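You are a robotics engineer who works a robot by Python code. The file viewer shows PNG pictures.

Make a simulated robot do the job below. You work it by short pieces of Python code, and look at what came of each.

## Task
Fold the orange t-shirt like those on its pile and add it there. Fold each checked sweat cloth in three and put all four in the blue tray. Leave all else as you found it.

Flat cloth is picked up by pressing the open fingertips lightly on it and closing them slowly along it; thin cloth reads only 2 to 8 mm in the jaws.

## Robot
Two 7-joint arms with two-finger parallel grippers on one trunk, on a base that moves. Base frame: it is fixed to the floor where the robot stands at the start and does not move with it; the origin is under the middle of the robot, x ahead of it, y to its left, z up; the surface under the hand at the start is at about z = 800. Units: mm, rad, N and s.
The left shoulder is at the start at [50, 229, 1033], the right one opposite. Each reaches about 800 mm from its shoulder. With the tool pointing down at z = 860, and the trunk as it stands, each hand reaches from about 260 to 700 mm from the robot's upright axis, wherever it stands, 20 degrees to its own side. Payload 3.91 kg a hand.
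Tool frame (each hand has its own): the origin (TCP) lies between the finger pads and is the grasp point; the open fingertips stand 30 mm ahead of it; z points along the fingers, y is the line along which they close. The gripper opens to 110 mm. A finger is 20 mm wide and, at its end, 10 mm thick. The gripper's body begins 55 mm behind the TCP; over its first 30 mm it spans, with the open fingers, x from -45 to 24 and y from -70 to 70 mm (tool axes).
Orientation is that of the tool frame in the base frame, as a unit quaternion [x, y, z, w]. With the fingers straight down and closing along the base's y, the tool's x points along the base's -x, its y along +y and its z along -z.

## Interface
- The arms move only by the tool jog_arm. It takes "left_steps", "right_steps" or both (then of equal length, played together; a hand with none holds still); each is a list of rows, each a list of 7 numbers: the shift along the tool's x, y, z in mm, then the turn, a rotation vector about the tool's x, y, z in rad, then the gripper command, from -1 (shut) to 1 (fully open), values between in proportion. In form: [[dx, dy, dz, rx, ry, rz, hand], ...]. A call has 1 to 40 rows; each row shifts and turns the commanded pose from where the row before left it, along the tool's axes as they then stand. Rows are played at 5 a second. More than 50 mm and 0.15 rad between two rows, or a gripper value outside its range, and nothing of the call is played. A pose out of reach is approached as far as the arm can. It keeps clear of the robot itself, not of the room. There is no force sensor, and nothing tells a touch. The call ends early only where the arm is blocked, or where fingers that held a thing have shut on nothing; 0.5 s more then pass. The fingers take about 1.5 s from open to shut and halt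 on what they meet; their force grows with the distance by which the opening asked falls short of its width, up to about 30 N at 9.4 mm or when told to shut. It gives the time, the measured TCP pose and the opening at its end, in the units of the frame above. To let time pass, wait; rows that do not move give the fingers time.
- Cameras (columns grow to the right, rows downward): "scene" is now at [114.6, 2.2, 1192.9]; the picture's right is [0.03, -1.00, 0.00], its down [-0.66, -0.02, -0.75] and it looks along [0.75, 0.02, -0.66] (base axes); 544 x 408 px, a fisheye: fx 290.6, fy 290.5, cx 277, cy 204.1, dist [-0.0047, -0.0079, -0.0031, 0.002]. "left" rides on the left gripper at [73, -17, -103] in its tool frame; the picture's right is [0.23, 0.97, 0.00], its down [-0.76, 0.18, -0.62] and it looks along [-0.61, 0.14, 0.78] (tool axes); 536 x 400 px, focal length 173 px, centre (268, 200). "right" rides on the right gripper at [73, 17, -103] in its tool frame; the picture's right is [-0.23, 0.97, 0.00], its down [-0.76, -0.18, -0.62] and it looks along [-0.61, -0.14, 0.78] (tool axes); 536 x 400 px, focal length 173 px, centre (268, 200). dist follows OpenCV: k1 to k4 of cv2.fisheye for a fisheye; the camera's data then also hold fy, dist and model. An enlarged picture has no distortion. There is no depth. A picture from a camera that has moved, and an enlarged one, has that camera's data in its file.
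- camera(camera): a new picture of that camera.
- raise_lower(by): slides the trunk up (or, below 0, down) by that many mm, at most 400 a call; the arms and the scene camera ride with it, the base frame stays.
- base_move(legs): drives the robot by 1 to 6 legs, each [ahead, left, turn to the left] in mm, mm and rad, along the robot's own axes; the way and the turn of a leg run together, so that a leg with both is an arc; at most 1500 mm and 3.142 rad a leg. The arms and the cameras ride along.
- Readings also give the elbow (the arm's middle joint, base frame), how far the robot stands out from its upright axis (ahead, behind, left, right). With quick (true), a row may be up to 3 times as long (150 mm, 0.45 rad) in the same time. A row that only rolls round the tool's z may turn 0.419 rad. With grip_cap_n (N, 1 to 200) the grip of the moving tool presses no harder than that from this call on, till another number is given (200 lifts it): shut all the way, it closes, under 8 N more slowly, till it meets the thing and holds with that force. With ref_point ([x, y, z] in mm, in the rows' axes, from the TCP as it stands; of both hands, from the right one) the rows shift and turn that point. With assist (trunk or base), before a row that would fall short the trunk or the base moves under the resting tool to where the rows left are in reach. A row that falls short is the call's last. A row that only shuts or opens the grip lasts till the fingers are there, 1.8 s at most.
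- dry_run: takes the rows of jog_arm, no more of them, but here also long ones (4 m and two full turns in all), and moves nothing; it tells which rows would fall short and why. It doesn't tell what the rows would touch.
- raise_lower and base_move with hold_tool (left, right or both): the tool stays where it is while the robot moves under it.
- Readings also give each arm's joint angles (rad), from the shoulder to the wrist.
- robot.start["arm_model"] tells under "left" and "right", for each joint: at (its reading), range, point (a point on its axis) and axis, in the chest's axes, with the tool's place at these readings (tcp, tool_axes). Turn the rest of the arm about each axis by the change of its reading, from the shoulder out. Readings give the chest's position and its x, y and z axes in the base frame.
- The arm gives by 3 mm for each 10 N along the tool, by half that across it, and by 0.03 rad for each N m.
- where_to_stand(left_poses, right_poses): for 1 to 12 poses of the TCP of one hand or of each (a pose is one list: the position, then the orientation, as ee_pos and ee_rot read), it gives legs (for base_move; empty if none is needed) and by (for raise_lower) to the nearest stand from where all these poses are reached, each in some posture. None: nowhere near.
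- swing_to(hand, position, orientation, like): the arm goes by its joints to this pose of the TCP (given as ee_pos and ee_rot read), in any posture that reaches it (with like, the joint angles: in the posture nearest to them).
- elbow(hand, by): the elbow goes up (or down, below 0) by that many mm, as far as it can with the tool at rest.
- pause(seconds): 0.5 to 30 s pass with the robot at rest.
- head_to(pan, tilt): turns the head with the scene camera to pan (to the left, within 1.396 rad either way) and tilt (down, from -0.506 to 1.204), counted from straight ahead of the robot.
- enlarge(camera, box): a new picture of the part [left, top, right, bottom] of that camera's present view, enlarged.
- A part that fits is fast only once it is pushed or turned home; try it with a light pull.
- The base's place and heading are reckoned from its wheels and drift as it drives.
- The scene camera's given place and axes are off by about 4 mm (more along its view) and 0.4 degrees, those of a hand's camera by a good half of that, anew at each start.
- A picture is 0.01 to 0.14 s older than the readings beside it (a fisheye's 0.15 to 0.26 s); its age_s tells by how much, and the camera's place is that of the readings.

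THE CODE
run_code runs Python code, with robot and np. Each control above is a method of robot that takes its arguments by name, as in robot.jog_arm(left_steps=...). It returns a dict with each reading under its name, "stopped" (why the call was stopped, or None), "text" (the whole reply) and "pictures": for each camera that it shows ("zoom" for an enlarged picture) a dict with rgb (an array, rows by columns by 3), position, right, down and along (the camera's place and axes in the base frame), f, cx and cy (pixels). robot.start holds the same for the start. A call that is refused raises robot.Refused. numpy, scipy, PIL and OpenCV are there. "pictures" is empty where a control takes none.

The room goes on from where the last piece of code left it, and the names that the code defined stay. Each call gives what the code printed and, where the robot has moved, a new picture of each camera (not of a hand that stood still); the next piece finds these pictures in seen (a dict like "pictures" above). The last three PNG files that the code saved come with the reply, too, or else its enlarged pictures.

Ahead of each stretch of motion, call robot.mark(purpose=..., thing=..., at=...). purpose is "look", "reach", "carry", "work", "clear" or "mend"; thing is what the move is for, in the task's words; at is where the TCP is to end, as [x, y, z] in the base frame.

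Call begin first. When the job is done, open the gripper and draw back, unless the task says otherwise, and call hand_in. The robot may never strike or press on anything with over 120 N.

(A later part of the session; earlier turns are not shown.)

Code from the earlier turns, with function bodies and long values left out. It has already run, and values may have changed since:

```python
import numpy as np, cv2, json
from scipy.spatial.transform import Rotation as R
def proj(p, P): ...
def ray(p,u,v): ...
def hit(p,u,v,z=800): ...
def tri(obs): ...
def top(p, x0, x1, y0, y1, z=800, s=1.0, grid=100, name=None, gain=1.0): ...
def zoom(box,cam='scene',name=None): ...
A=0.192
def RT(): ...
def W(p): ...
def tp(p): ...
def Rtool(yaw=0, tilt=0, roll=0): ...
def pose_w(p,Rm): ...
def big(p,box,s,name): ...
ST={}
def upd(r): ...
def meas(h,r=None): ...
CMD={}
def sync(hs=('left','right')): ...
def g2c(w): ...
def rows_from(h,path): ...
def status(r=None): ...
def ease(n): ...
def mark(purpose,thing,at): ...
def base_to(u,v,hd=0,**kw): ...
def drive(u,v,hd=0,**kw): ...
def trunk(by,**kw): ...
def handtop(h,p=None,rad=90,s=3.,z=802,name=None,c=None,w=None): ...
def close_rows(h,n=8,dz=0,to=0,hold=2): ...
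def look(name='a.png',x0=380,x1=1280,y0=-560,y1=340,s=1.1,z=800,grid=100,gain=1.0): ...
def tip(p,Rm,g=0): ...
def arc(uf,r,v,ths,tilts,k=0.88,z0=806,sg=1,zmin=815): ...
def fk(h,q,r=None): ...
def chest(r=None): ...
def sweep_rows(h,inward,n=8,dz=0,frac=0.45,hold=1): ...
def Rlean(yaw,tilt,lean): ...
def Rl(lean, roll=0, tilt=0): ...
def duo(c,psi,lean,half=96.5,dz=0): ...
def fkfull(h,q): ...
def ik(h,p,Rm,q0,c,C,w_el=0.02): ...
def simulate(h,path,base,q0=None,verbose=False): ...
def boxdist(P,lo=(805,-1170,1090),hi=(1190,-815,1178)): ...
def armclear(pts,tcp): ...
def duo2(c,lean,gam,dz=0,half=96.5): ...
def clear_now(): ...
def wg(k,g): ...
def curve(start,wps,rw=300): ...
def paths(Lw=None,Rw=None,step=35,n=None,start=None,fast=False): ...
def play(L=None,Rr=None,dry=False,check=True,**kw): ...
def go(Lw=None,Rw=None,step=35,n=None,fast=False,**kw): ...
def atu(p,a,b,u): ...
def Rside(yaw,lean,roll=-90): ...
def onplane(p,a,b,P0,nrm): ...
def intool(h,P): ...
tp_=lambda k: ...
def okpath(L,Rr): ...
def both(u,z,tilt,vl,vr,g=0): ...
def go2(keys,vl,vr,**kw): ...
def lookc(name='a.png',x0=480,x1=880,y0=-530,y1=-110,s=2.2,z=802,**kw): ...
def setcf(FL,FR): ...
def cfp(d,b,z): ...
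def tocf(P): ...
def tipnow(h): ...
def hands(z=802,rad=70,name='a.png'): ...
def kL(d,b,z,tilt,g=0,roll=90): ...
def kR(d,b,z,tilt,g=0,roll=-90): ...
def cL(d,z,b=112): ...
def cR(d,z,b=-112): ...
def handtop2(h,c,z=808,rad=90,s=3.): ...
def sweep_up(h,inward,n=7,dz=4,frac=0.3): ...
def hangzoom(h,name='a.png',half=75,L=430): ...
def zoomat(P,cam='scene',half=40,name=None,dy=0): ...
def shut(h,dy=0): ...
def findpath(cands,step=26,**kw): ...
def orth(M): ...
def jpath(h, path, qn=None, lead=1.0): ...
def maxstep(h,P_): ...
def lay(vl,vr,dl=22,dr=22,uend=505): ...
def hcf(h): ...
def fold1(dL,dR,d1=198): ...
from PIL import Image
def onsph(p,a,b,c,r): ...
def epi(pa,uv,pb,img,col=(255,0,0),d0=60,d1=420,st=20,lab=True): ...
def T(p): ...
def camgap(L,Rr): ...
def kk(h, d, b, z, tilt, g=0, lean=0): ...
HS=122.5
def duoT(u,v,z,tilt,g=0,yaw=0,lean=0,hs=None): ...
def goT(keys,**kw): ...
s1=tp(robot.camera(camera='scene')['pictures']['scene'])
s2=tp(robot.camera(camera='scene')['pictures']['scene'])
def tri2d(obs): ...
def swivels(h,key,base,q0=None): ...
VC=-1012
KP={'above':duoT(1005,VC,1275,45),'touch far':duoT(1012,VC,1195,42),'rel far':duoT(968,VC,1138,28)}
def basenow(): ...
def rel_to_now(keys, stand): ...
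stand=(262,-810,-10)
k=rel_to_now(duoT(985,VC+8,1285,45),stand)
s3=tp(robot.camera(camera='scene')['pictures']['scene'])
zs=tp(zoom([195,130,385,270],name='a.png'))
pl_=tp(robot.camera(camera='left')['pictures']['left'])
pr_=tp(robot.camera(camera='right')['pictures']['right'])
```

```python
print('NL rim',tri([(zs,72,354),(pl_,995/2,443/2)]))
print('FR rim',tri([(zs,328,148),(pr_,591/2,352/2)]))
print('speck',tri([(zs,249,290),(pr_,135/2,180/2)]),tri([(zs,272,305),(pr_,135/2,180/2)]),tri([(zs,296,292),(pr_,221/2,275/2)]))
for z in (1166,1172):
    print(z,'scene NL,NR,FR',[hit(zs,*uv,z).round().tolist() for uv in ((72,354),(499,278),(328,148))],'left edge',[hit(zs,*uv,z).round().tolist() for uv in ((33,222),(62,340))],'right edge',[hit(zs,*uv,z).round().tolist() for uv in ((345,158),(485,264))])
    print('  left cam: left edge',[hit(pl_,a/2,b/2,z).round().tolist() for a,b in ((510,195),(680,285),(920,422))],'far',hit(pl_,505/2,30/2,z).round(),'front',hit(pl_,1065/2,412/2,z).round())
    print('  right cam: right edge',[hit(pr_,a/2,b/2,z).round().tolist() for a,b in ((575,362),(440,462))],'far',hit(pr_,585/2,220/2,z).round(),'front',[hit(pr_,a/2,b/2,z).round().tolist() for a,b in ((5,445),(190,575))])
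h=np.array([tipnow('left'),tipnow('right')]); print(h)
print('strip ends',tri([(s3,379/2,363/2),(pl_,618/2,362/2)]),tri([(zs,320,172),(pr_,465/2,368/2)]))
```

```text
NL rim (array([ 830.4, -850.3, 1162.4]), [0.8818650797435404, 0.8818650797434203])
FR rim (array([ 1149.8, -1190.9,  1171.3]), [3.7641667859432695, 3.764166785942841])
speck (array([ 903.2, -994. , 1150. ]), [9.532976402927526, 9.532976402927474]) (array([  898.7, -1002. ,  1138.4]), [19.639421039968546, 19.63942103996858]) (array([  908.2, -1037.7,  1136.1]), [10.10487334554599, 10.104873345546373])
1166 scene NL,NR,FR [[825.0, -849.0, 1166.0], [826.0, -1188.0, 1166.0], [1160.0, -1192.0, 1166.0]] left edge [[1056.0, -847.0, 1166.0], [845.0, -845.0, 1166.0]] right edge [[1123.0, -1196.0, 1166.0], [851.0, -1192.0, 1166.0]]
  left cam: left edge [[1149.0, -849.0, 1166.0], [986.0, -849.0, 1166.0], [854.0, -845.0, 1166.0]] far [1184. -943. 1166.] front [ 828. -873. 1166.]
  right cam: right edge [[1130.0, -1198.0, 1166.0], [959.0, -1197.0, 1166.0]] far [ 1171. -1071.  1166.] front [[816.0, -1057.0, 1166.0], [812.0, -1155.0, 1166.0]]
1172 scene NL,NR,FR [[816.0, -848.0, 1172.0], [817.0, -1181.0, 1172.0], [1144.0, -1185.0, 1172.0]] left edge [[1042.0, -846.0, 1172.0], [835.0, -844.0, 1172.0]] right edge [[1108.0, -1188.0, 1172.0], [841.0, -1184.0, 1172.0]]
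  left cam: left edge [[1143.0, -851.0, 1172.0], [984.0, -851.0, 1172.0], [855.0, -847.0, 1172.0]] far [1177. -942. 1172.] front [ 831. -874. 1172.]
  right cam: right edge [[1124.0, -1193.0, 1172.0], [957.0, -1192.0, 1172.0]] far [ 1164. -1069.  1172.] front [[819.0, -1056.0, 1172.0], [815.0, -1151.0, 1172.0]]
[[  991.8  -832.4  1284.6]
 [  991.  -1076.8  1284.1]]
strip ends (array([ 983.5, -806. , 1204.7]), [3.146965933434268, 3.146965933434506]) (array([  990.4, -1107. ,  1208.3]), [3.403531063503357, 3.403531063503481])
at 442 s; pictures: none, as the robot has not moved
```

```python
ze=tp(zoom([0,215,70,275],'right',name='a.png'))
print(tri2d([(s3,718/2,100/2),(pr_,5/2,507/2)]),tri2d([(s3,680/2,520/2),(pr_,50/2,489/2)]))
print('wall bottom',[atu(zs,*uv,826).round().tolist() for uv in ((95,407),(300,369),(480,331))],'wall top',[atu(zs,*uv,823).round().tolist() for uv in ((95,352),(300,316),(480,285))])
A_=[(249,290),(272,305),(296,292)]; B_=[(135,180),(165,207),(221,275),(292,243),(278,283),(281,311),(232,407),(355,258)]
for a in A_:
    for b in B_:
        X,e=tri([(zs,*a),(pr_,b[0]/2,b[1]/2)])
        if e[0]<7: print(a,b,X.round(),np.round(e[0],1))
print('table right edge',[hit(s3,a/2,b/2,800).round().tolist() for a,b in ((672,567),(835,810))])
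```

```text
[  785.  -1088.8] [  790.1 -1097.2]
wall bottom [[826.0, -861.0, 1118.0], [826.0, -1019.0, 1116.0], [826.0, -1179.0, 1118.0]] wall top [[823.0, -864.0, 1166.0], [823.0, -1015.0, 1166.0], [823.0, -1169.0, 1165.0]]
(249, 290) (165, 207) [  908. -1001.  1145.] 5.0
(249, 290) (292, 243) [  955. -1024.  1116.] 1.3
(249, 290) (355, 258) [  993. -1043.  1093.] 5.4
(272, 305) (221, 275) [  912. -1029.  1123.] 0.4
(272, 305) (278, 283) [  937. -1042.  1107.] 2.9
(272, 305) (355, 258) [  996. -1056.  1072.] 5.7
(296, 292) (281, 311) [  927. -1057.  1123.] 0.1
table right edge [[949.0, -1206.0, 800.0], [475.0, -1196.0, 800.0]]
at 442 s; pictures: a.png
```

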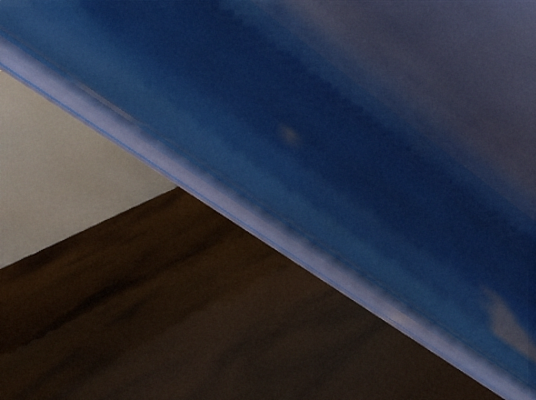

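```python
for n_,a_,b_,z in (('purple',(612,636),(590,800),803),('red',(484,588),(489,667),803),('pile',(375,523),(425,541),860),('pile l',(245,587),(246,566),860)):
    print(n_,hit(s1,a_[0]/2,a_[1]/2,z).round(),hit(s3,b_[0]/2,b_[1]/2,z).round())
for sh in ((-6,-8),(0,-12),(3,-14)):
    s1c=dict(s1); s1c['position']=s1['position']+[sh[0],sh[1],0]
    print(sh,tri2d([(s1c,554/2,200/2),(s2,428/2,330/2)]),tri2d([(s1c,554/2,200/2),(s3,718/2,100/2)]))
VC=-1021
KP={'above':duoT(985,VC,1275,45),'touch far':duoT(1000,VC,1197,42),'rel far':duoT(964,VC,1137,28)}
for base in ((250,-815,-8.1,1281),(250,-825,-8.1,1281),(250,-835,-8.1,1281),(246,-815,-10,1281)):
    o=[]
    for n_,k in KP.items():
        sr=swivels('right',k[1],base); sl=swivels('left',k[0],base)
        o.append((n_,len(sr),min([s[1][1] for s in sr]) if sr else None,len(sl)))
    print(base,o)
```

```text
purple [ 623. -926.  803.] [ 618. -937.  803.]
red [ 854. -874.  803.] [ 849. -878.  803.]
pile [1079. -813.  860.] [1070. -833.  860.]
pile l [1080. -539.  860.] [1079. -538.  860.]
(-6, -8) [  995.2 -1230. ] [  996.  -1230.8]
(0, -12) [ 1002.1 -1235. ] [ 1002.1 -1234.9]
(3, -14) [ 1005.5 -1237.5] [ 1005.1 -1237. ]
(250, -815, -8.1, 1281) [('above', 8, -1177, 7), ('touch far', 8, -1158, 0), ('rel far', 8, -1146, 0)]
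(250, -825, -8.1, 1281) [('above', 8, -1185, 7), ('touch far', 8, -1167, 7), ('rel far', 8, -1155, 0)]
(250, -835, -8.1, 1281) [('above', 8, -1193, 7), ('touch far', 8, -1175, 7), ('rel far', 8, -1164, 7)]
(246, -815, -10, 1281) [('above', 8, -1153, 7), ('touch far', 8, -1113, 7), ('rel far', 0, None, 0)]
at 442 s; pictures: none, as the robot has not moved
```

```python
def duoS(u,v,z,tilt,g=0,ty=-8,ln=5,yaw=0,hs=None):
    hs=hs or HS; Y=R.from_euler('z',yaw,degrees=True).as_matrix(); out=[]
    for h,s in (('left',1),('right',-1)):
        Rm=R.from_euler('z',yaw+ty,degrees=True).as_matrix()@R.from_euler('y',-tilt,degrees=True).as_matrix()@R.from_euler('x',-ln,degrees=True).as_matrix()@Rtool(0,0,90*s)
        out.append(tip(np.array([u,v,z])+Y@[0,s*hs,0],Rm,g))
    return out
print(np.round(duoS(0,0,0,0,ty=0)[0][1][:,2],2))
for ty,ln in ((-8,5),(-10,6),(-6,4)):
  KP={'above':duoS(985,VC,1262,45,ty=ty,ln=ln),'touch far':duoS(1000,VC,1197,42,ty=ty,ln=ln),'rel far':duoS(964,VC,1137,28,ty=ty,ln=ln)}
  for base in ((254.3,-782.7,-8.1,1281),(250,-805,-8.1,1281)):
    o=[]
    for n_,k in KP.items():
        sr=swivels('right',k[1],base); sl=swivels('left',k[0],base)
        o.append((n_,len(sr),min([s[1][1] for s in sr]) if sr else None,len(sl)))
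    print(ty,ln,base,o)
```

```text
[ 0.  -0.1 -1. ]
-8 5 (254.3, -782.7, -8.1, 1281) [('above', 7, -1147, 7), ('touch far', 7, -1124, 7), ('rel far', 7, -1114, 7)]
-8 5 (250, -805, -8.1, 1281) [('above', 7, -1156, 7), ('touch far', 7, -1132, 7), ('rel far', 7, -1122, 7)]
-10 6 (254.3, -782.7, -8.1, 1281) [('above', 7, -1141, 7), ('touch far', 7, -1117, 7), ('rel far', 7, -1108, 8)]
-10 6 (250, -805, -8.1, 1281) [('above', 7, -1149, 7), ('touch far', 7, -1124, 7), ('rel far', 7, -1114, 7)]
-6 4 (254.3, -782.7, -8.1, 1281) [('above', 8, -1152, 7), ('touch far', 7, -1129, 7), ('rel far', 8, -1119, 7)]
-6 4 (250, -805, -8.1, 1281) [('above', 7, -1162, 7), ('touch far', 7, -1138, 7), ('rel far', 7, -1128, 7)]
at 442 s; pictures: none, as the robot has not moved
```

```python
K=[duoS(1005,-1005,1278,49,ty=-6,ln=4),duoS(1022,VC,1250,52),duoS(1030,VC,1203,54)]
K2=[duoS(1000,VC,1175,44),duoS(976,VC,1152,33),duoS(962,VC,1137,25)]
L,Rr=paths([k[0] for k in K+K2],[k[1] for k in K+K2],step=16); print(okpath(L,Rr))
mark('carry','yellow checked sweat cloth',[950,VC,1164])
goT(K,step=18)
zs=tp(zoom([195,100,395,270],name='a.png'))
```

```text
(False, 'left hand would fall short: row 18 (row 18: joint 4 at its end (1 is at the shoulder); short by 3.0 mm and 0.035 rad; no clear posture reaches the last pose from here; it does with the base 100.0 mm ahead and 0.0 to the left; it does with the tool turned by [0.0, -0.524, 0.035] rad about the base axes; with assist the robot looks for a place from which the rows are in reach)')
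t 444.4 stopped None base [ 254.3 -782.7] hd -0.142 chest z 1281.2
  left [1005.9 -892.7 1219.9] err [-0.5 -0.1 -0.7] 0.6deg w 3.1 elbow [ 626.4 -660.6 1335.9] q [1.78, -0.14, -2.01, 0.54, -1.68, 0.74, -0.71]
  right [ 1006.2 -1136.2  1220.8] err [-0.2  1.4  0.2] 0.3deg w 2.2 elbow [  559.1 -1133.4  1302. ] q [1.64, 0.33, -1.5, 0.64, -2.07, 0.83, -1.05]
at 445 s; pictures: scene, right, left, a.png
```

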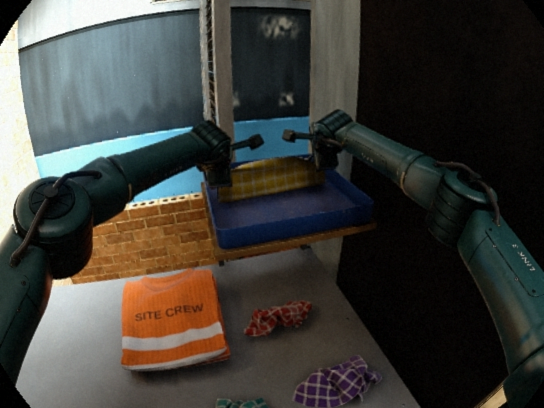

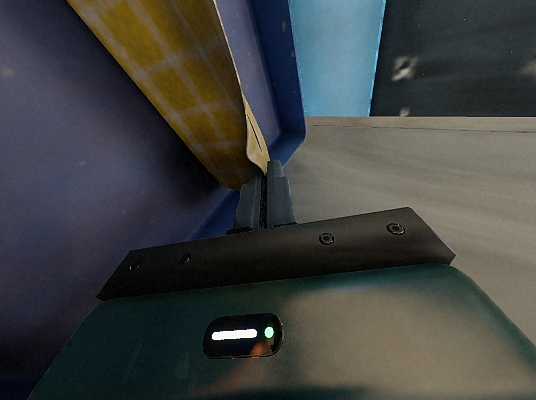

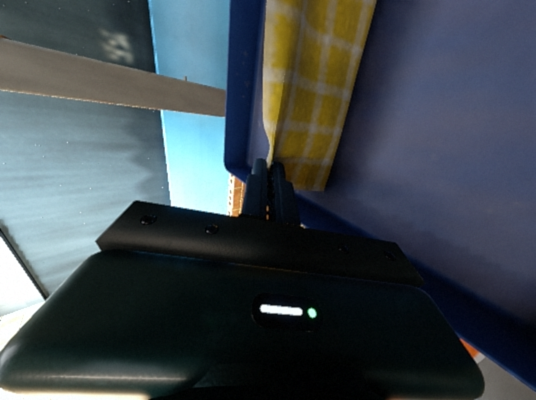

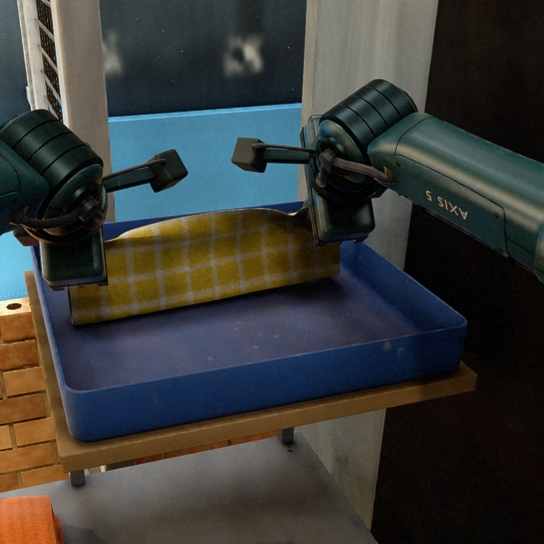

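```python
K2=[duoS(1003,VC,1178,45),duoS(976,VC,1154,35),duoS(957,VC,1138,27)]
goT(K2,step=15)
zs=tp(zoom([195,100,395,270],name='a.png'))
a=zoom([150,20,390,220],'left'); b=zoom([150,20,390,220],'right')
Image.fromarray(np.hstack([a['rgb'],b['rgb']])).save('b.png')
```

```text
t 447.3 stopped None base [ 254.3 -782.7] hd -0.142 chest z 1281.2
  left [ 943.6 -894.7 1165.5] err [-0.3 -0.7  0.9] 0.3deg w 3.1 elbow [ 616.2 -691.3 1316.8] q [1.71, -0.24, -1.84, 0.32, -1.41, 1.16, -1.02]
  right [  944.1 -1138.8  1165.2] err [0.2 0.2 0.6] 0.4deg w 2.2 elbow [  562.3 -1127.   1301.1] q [1.63, 0.3, -1.47, 0.56, -1.85, 1.25, -1.27]
at 447 s; pictures: scene, right, left, a.png, b.png
```

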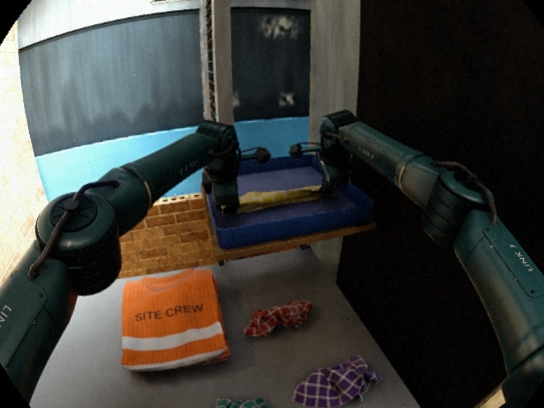

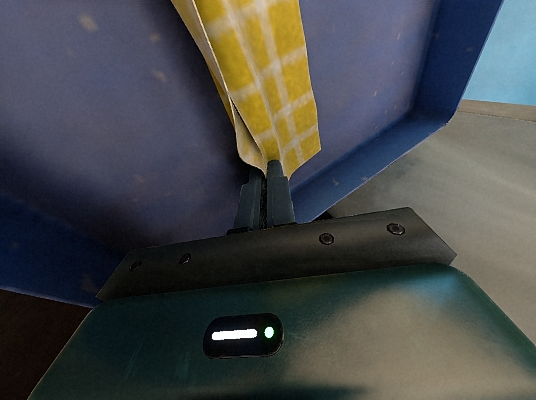

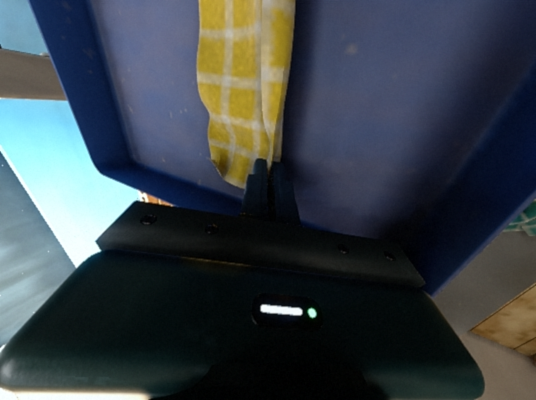

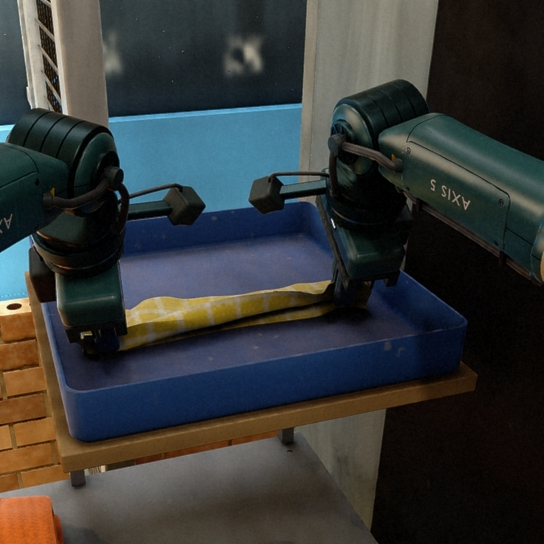

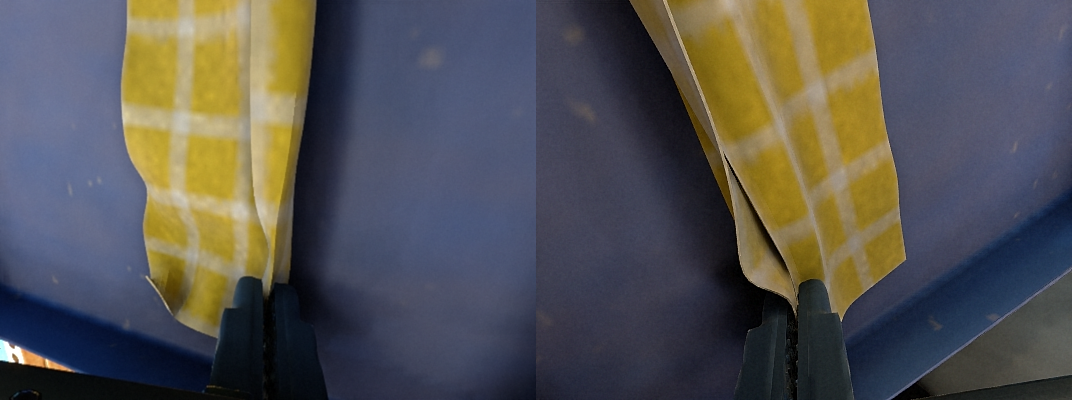

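```python
a=tp(a); b=tp(b)
for z in (1125,1135): print(z,[hit(a,*uv,z).round().tolist() for uv in ((128,20),(122,110),(146,245))],[hit(b,*uv,z).round().tolist() for uv in ((332,10),(352,130),(369,258))])
z2=tp(zoom([215,165,345,225],name='a.png'))
```

```text
1125 [[1034.0, -996.0, 1125.0], [1041.0, -966.0, 1125.0], [1032.0, -909.0, 1125.0]] [[1024.0, -1067.0, 1125.0], [1024.0, -1104.0, 1125.0], [1023.0, -1165.0, 1125.0]]
1135 [[1025.0, -993.0, 1135.0], [1031.0, -965.0, 1135.0], [1023.0, -912.0, 1135.0]] [[1016.0, -1066.0, 1135.0], [1017.0, -1100.0, 1135.0], [1016.0, -1157.0, 1135.0]]
at 447 s; pictures: a.png
```

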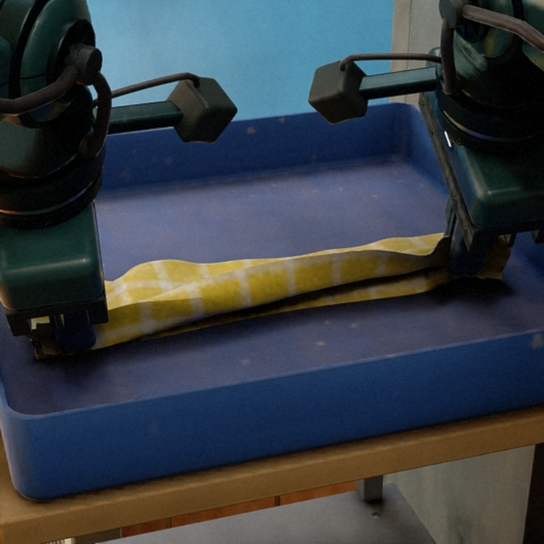

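```python
mark('clear','yellow checked sweat cloth',[900,VC,1230])
goT([duoS(950,VC,1140,25,g=18),duoS(940,VC,1143,22,g=38)],n=5)
a=zoom([150,20,390,220],'left'); b=zoom([150,20,390,220],'right')
Image.fromarray(np.hstack([a['rgb'],b['rgb']])).save('b.png')
z2=tp(zoom([215,165,345,225],name='a.png'))
```

```text
t 448.8 stopped None base [ 254.3 -782.7] hd -0.142 chest z 1281.2
  left [ 929.  -893.9 1171. ] err [-0.3  0.5  0.3] 0.1deg w 38.2 elbow [ 608.  -707.9 1317.1] q [1.71, -0.3, -1.81, 0.19, -1.37, 1.27, -1.09]
  right [  929.6 -1139.8  1171. ] err [ 0.3 -0.5  0.3] 0.3deg w 37.9 elbow [  563.4 -1121.1  1308.1] q [1.66, 0.28, -1.47, 0.52, -1.81, 1.35, -1.31]
at 449 s; pictures: scene, right, left, b.png, a.png
```

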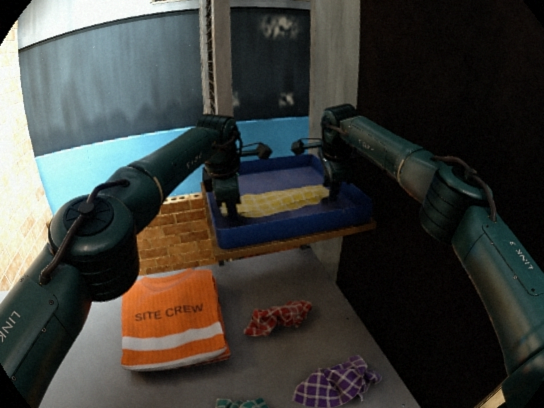

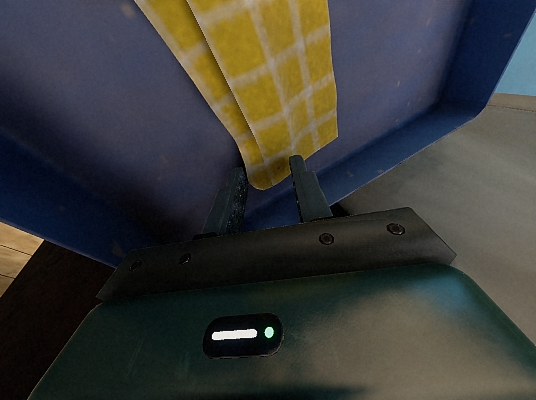

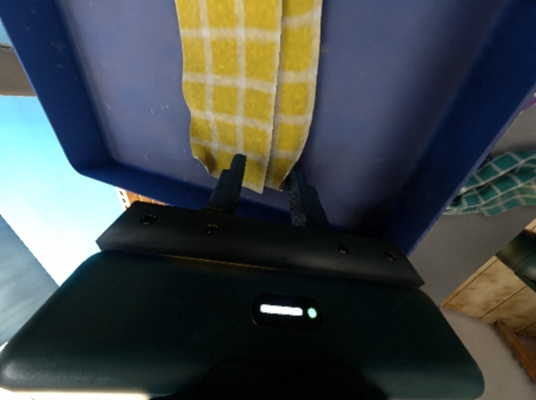

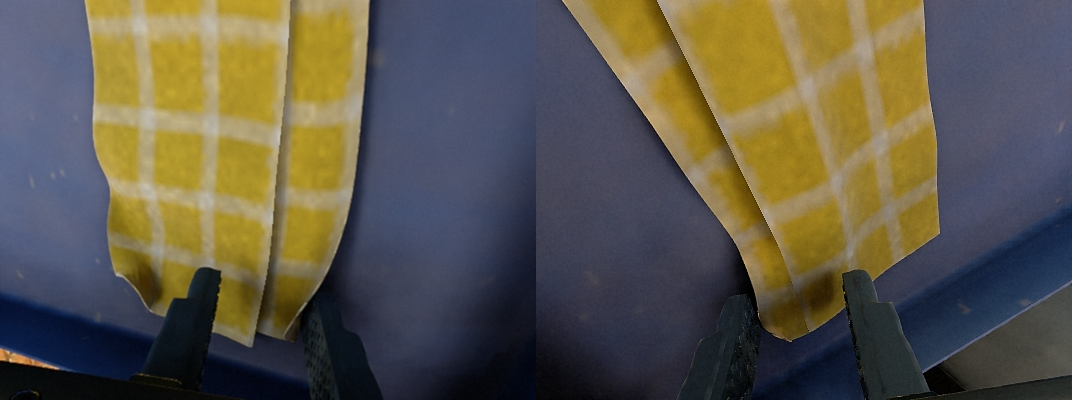

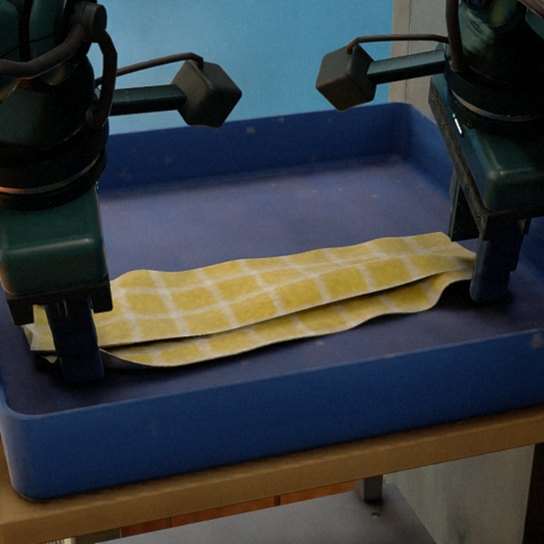

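```python
K=[duoS(930,VC,1149,20,g=44),duoS(915,VC+2,1180,20,g=44),duoS(905,VC+15,1240,24,g=44)]
goT(K,step=18)
z2=tp(zoom([205,150,385,260],name='a.png'))
a=tp(robot.camera(camera='left')['pictures']['left']); b=tp(robot.camera(camera='right')['pictures']['right'])
Image.fromarray(np.hstack([top(a,800,1190,-1220,-820,z=1126,s=1.3,grid=50),top(b,800,1190,-1220,-820,z=1126,s=1.3,grid=50)])).save('b.png')
zr=tp(zoom([230,280,330,350],name='c.png'))
```

```text
t 450.4 stopped None base [ 254.3 -782.7] hd -0.142 chest z 1281.2
  left [ 893.1 -879.5 1268.4] err [-0.2 -0.3  1.1] 0.4deg w 44.2 elbow [ 619.3 -633.8 1390.9] q [1.95, -0.05, -1.78, 0.7, -1.37, 1.35, -0.83]
  right [  893.5 -1124.3  1267.5] err [ 0.2 -0.   0.2] 0.2deg w 43.9 elbow [  538.6 -1158.1  1350.9] q [1.8, 0.41, -1.45, 0.83, -1.81, 1.52, -1.16]
at 450 s; pictures: scene, right, left, a.png, b.png, c.png
```

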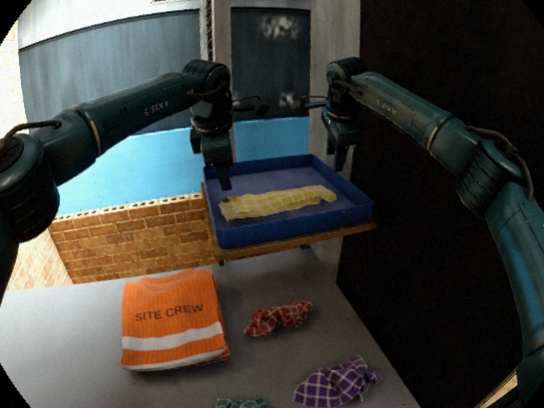

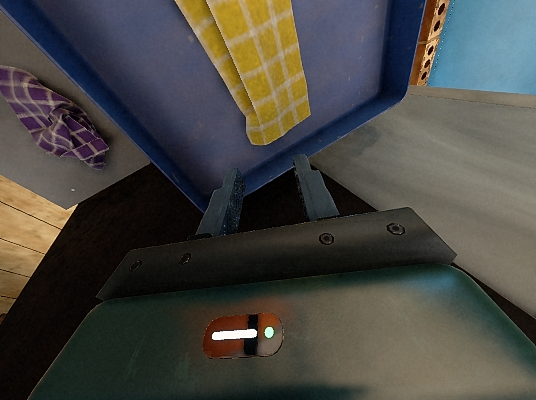

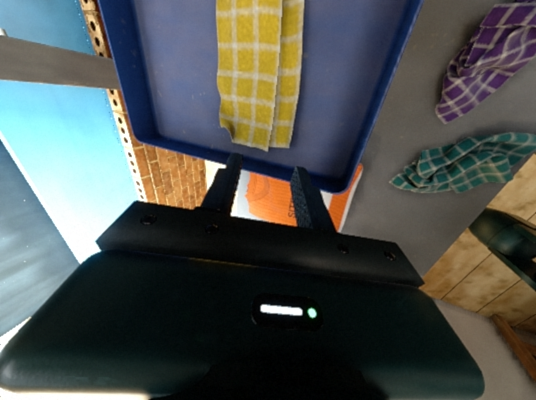

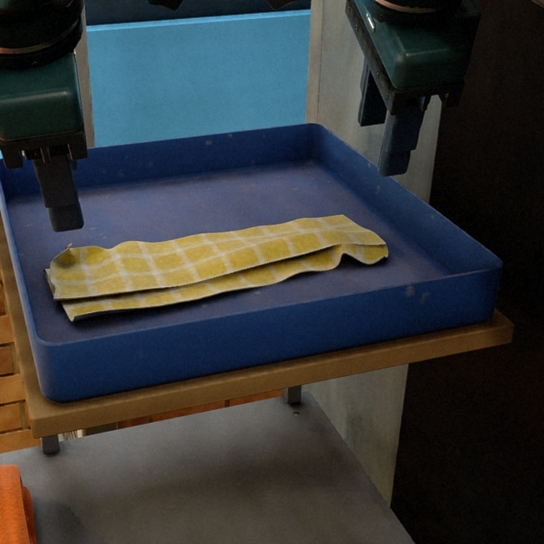

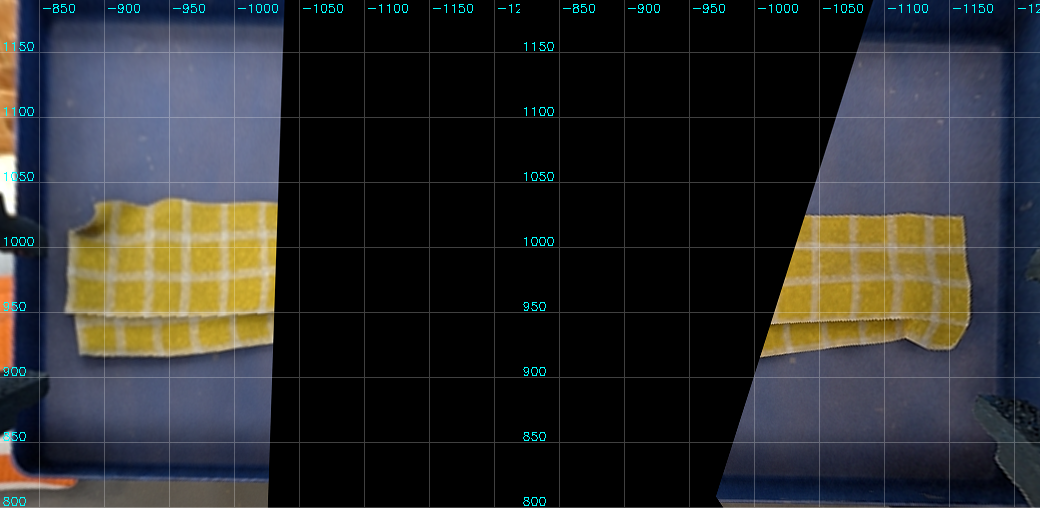

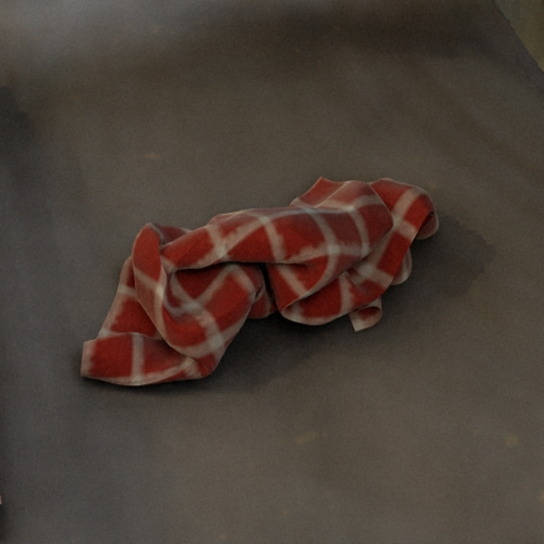

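```python
zp=tp(zoom([285,345,395,408],name='b.png'))
mark('reach','green checked sweat cloth',[665,-745,900])
drive(195,-345,0)
trunk(-100)
upd(robot.head_to(pan=-0.55,tilt=0.85))
s1=tp(robot.camera(camera='scene')['pictures']['scene']); Image.fromarray(s1['rgb']).resize((1088,816),Image.LANCZOS).save('c.png')
zg=zoomat([570,-840,805],half=70,name='a.png')
```

```text
t 454.8 stopped None base [ 195.9 -336.2] hd -0.001 chest z 1281.5
  left [ 841.  -347.6 1267.5] err [0. 0. 0.] 0.0deg w 44.2 elbow [ 535.6 -142.7 1389.9] q [1.95, -0.05, -1.78, 0.71, -1.37, 1.35, -0.83]
  right [ 875.6 -590.3 1267.1] err [0. 0. 0.] 0.0deg w 43.9 elbow [ 529.5 -672.3 1350.9] q [1.8, 0.42, -1.45, 0.83, -1.81, 1.52, -1.16]
t 456.6 stopped None base [ 195.8 -335.8] hd -0.001 chest z 1181.0
  left [ 840.  -347.1 1169.2] err [0. 0. 0.] 0.0deg w 44.2 elbow [ 534.5 -142.6 1291.2] q [1.95, -0.05, -1.78, 0.7, -1.37, 1.35, -0.83]
  right [ 875.  -589.4 1168.4] err [0. 0. 0.] 0.0deg w 43.9 elbow [ 529.5 -672.5 1251.9] q [1.81, 0.41, -1.45, 0.82, -1.8, 1.52, -1.16]
at 458 s; pictures: scene, right, left, b.png, c.png, a.png
```

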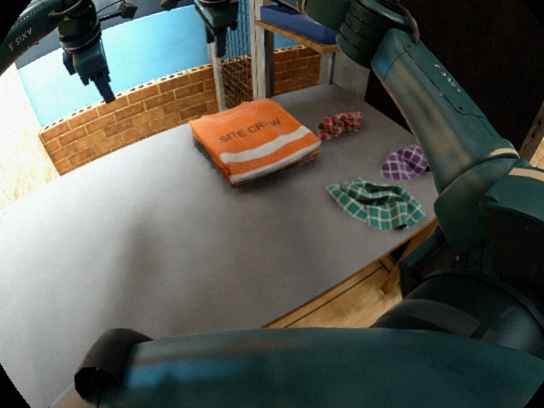

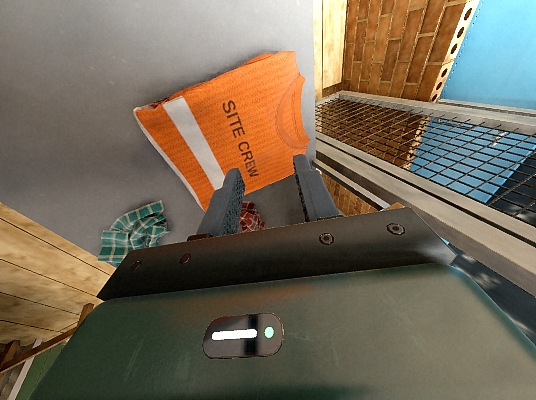

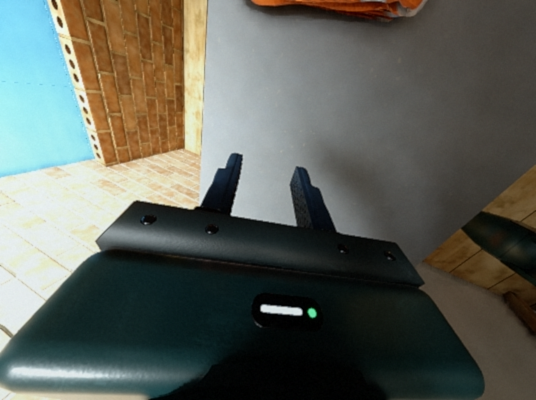

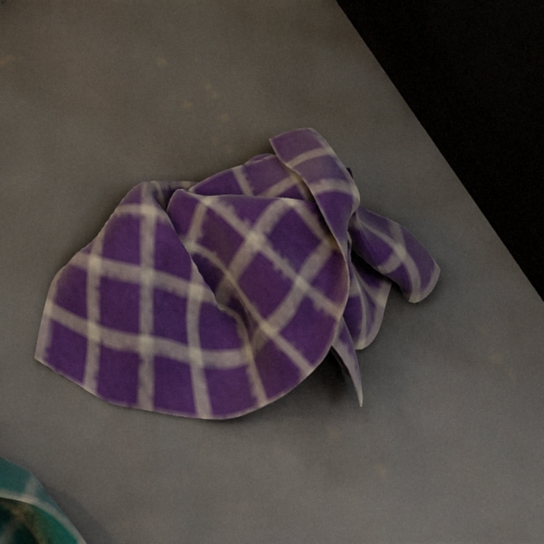

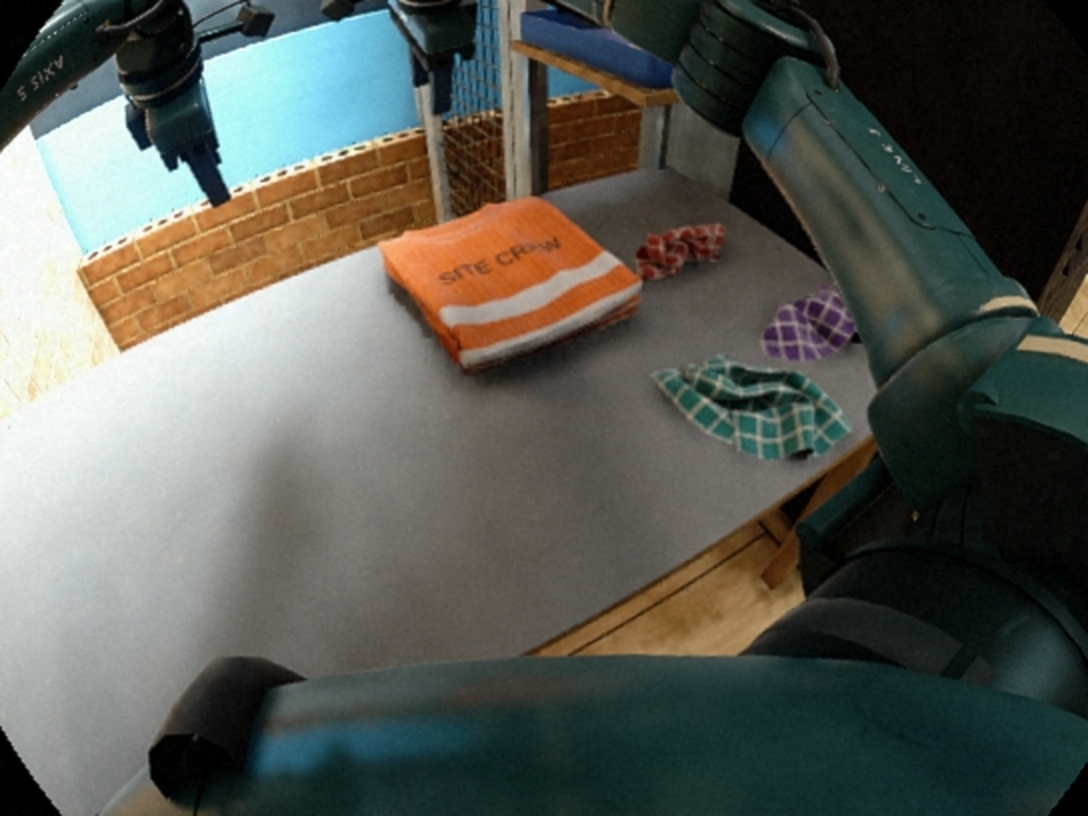

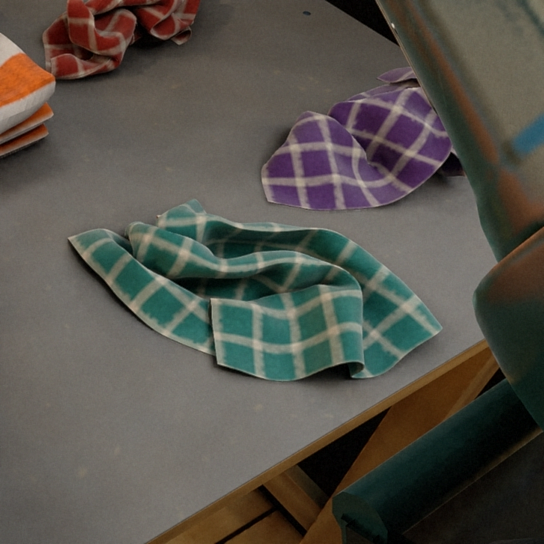

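```python
top(zg,430,730,-1010,-690,z=802,s=2.8,grid=50,name='a.png')
print([hit(zg,*uv,802).round().tolist() for uv in ((442,328),(370,377),(375,258),(68,238),(217,363))])
z2=tp(zoom([320,172,370,212],name='b.png')); z3=tp(zoom([385,185,435,235],name='c.png'))
```

```text
[[458.0, -929.0, 802.0], [456.0, -850.0, 802.0], [531.0, -943.0, 802.0], [671.0, -755.0, 802.0], [520.0, -769.0, 802.0]]
at 458 s; pictures: a.png, b.png, c.png
```

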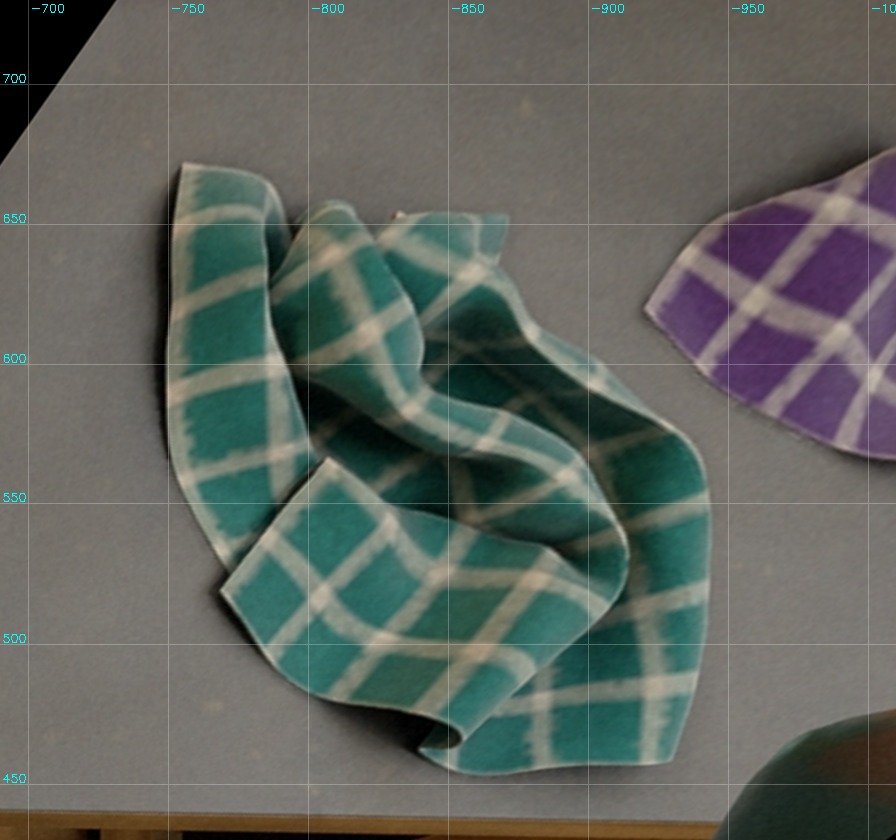

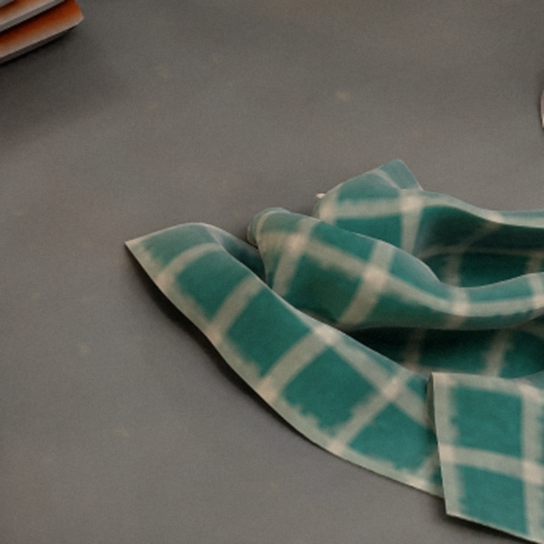

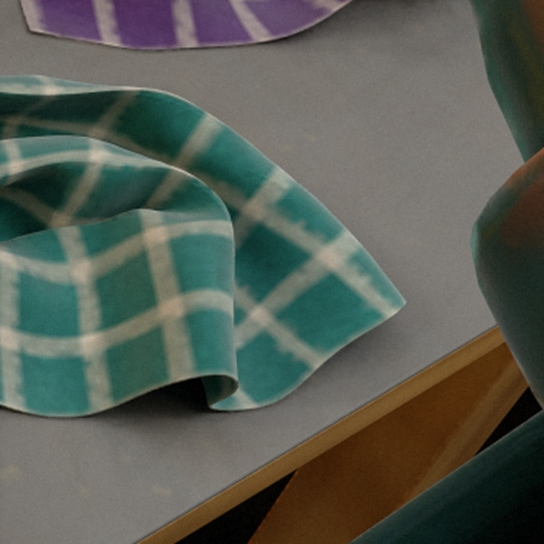

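```python
hr=tp(zoom([95,185,185,275],'right',name='a.png'))
```

```text
at 458 s; pictures: a.png
```

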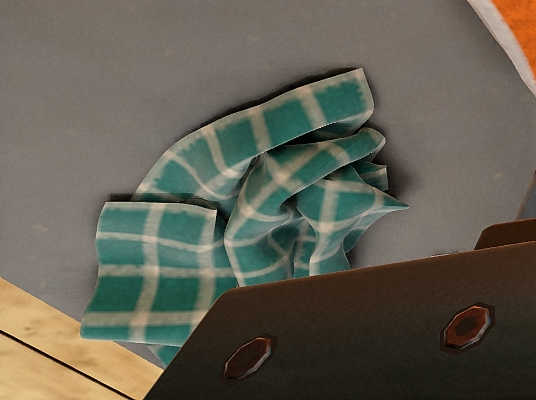

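```python
for n_,a_,b_ in (('A',(125,243),(362,68)),('e1',(157,282),(303,88)),('e2',(210,340),(252,108)),('e3',(260,400),(203,129)),('hump1',(218,243),(325,125)),('hump0',(205,224),(372,105)),('B',(446,513),(105,203)),('Bf',(431,374),(216,209)),('D',(400,159),(409,208))):
    X,e=tri([(z2,*a_),(hr,*b_)]); print(n_,X.round(),np.round(e[0],1))
print('pile corner check',tri([(s1,467/2,372/2),(tp(robot.camera(camera='right')['pictures']['right']),134,108)]))
```

```text
A [ 672. -758.  802.] 2.1
e1 [ 643. -748.  812.] 2.2
e2 [ 614. -748.  810.] 2.0
e3 [ 585. -748.  808.] 3.0
hump1 [ 641. -772.  821.] 2.0
hump0 [ 662. -785.  805.] 0.4
B [ 516. -765.  810.] 2.1
Bf [ 558. -796.  818.] 2.0
D [ 640. -857.  821.] 2.3
pile corner check (array([ 762.2, -544.5,  841.1]), [1.8742541485040702, 1.8742541485039772])
at 458 s; pictures: none, as the robot has not moved
```

```python
P0=np.array([592,-768,850.]); Rk=Rtool(2,0,-90)
mark('reach','green checked sweat cloth',[592,-768,829])
Ra=[tip([770,-660,1070],Rtool(0,14,-90),44),tip([640,-750,930],Rtool(2,3,-90),44),tip(P0,Rk,44)]
La=[tip([780,-270,1100],Rside(5,-20,90),36),tip([680,-190,1045],Rside(12,-50,90),32),tip([635,-170,1025],Rside(15,-70,90),32)]
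L,Rr=paths(La,Ra,step=34); print(len(L),okpath(L,Rr))
play(L,Rr)
handtop('right',z=806,name='a.png',rad=110,s=3.5);
hr=tp(zoom([150,20,390,220],'right',name='b.png'))
```

```text
14 (True, 'every row is in reach')
t 461.0 stopped None base [ 195.8 -335.8] hd -0.001 chest z 1181.0
  left [ 628.1 -142.8 1034.4] err [ 0.4 -0.  -0.9] 0.2deg w 32.2 elbow [ 332.5  190.  1147.8] q [1.16, 1.33, -1.37, 1.97, -0.54, 0.68, -1.37]
  right [ 592.  -768.7  878.5] err [-0.  -0.7 -1.5] 0.3deg w 43.9 elbow [ 320.4 -866.1 1155.7] q [1.25, 1.38, -1.57, 1.77, -1.7, 1.28, -1.19]
at 461 s; pictures: scene, right, left, a.png, b.png
```

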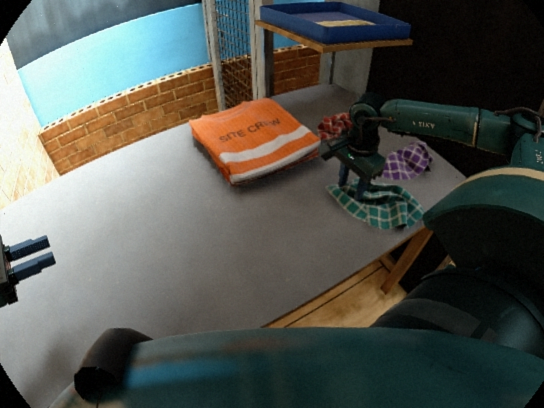

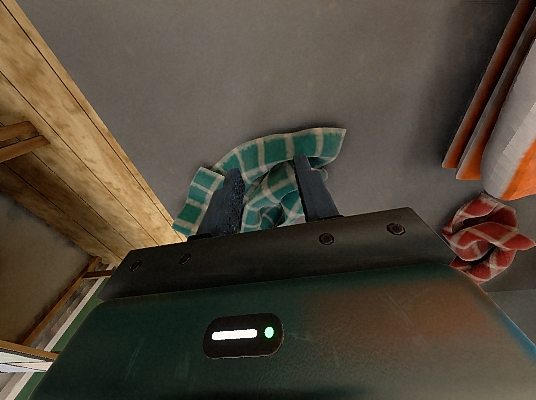

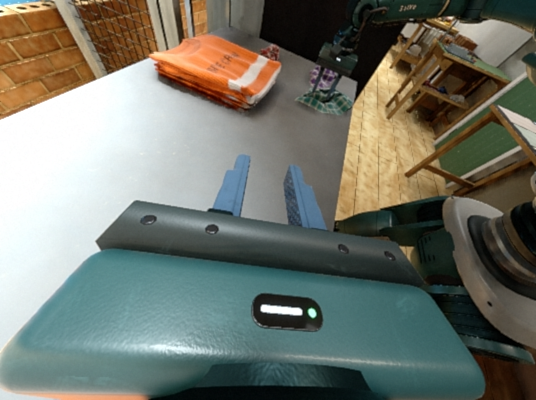

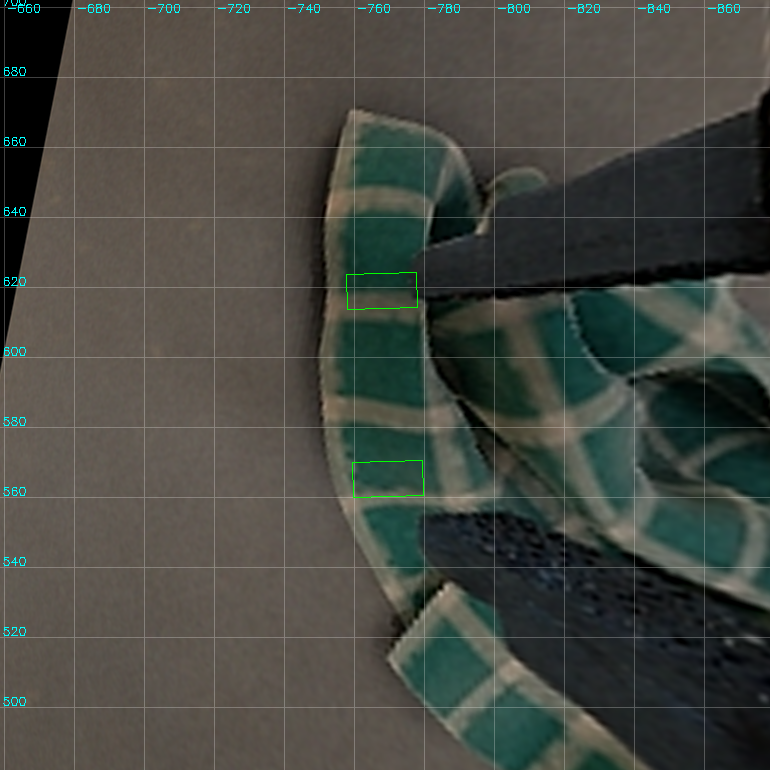

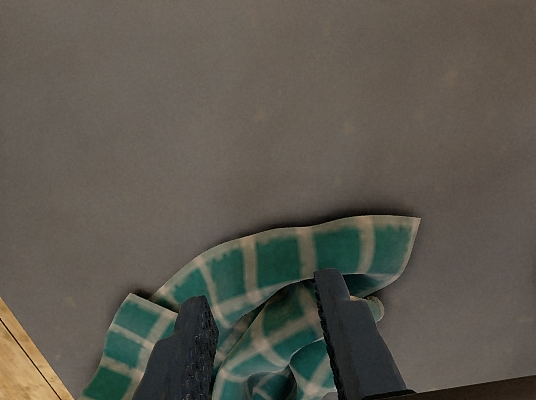

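```python
Pg=np.array([587,-765,798.5])
go(None,[tip(Pg+[1,-1,16],Rk,44),tip(Pg,Rk,44)],step=14)
def pinch_rows(h,n=9,drift=(1,0),rise=3):
    p,Rm,g=CMD[h]; d=np.array([drift[0],drift[1],0.]); out=[]
    for i in range(n):
        f=(i+1)/n
        out.append((p+d*1.2*(i+1)*0+np.array([0,0,rise*max(0,(f-0.55)/0.45)])+d*0.06*g*f,Rm,g*(1-f)))
    return out+[out[-1]]
play(None,pinch_rows('right'))
mark('carry','green checked sweat cloth',[690,-365,1262])
go(None,[tip(Pg+[2,6,60],Rk,0)],n=4)
hr=tp(zoom([150,20,390,220],'right',name='b.png')); zg=zoomat([580,-820,820],half=60,name='a.png')
```

```text
t 462.2 stopped None base [ 195.8 -335.8] hd -0.001 chest z 1180.4
  left [ 628.  -142.3 1034.3] err [ 0.3  0.4 -1. ] 0.1deg w 32.2 elbow [ 332.4  190.1 1147.1] q [1.16, 1.33, -1.38, 1.97, -0.54, 0.68, -1.37]
  right [ 587.9 -764.8  831. ] err [0.9 0.2 2.5] 0.2deg w 43.9 elbow [ 332.5 -861.4 1147. ] q [1.22, 1.33, -1.68, 1.72, -1.73, 1.14, -1.17]
t 466.8 stopped None base [ 195.8 -335.8] hd -0.001 chest z 1180.4
  left [ 628.2 -142.4 1034.6] err [ 0.5  0.4 -0.7] 0.2deg w 32.2 elbow [ 332.5  190.  1148. ] q [1.16, 1.33, -1.38, 1.97, -0.54, 0.68, -1.37]
  right [ 590.1 -764.8  831.4] err [ 0.5  0.2 -0.1] 0.4deg w 2.5 elbow [ 333.8 -861.3 1147.1] q [1.22, 1.33, -1.67, 1.72, -1.73, 1.15, -1.17]
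t 468.0 stopped None base [ 195.8 -335.8] hd -0.001 chest z 1180.4
  left [ 628.3 -142.5 1034.6] err [ 0.5  0.3 -0.7] 0.2deg w 32.2 elbow [ 332.5  190.  1148. ] q [1.16, 1.33, -1.38, 1.97, -0.54, 0.68, -1.37]
  right [ 589.3 -759.2  887.4] err [ 0.3 -0.2 -1.1] 0.3deg w 1.9 elbow [ 319.5 -865.9 1160.1] q [1.3, 1.39, -1.6, 1.82, -1.69, 1.3, -1.16]
at 468 s; pictures: scene, right, b.png, a.png
```

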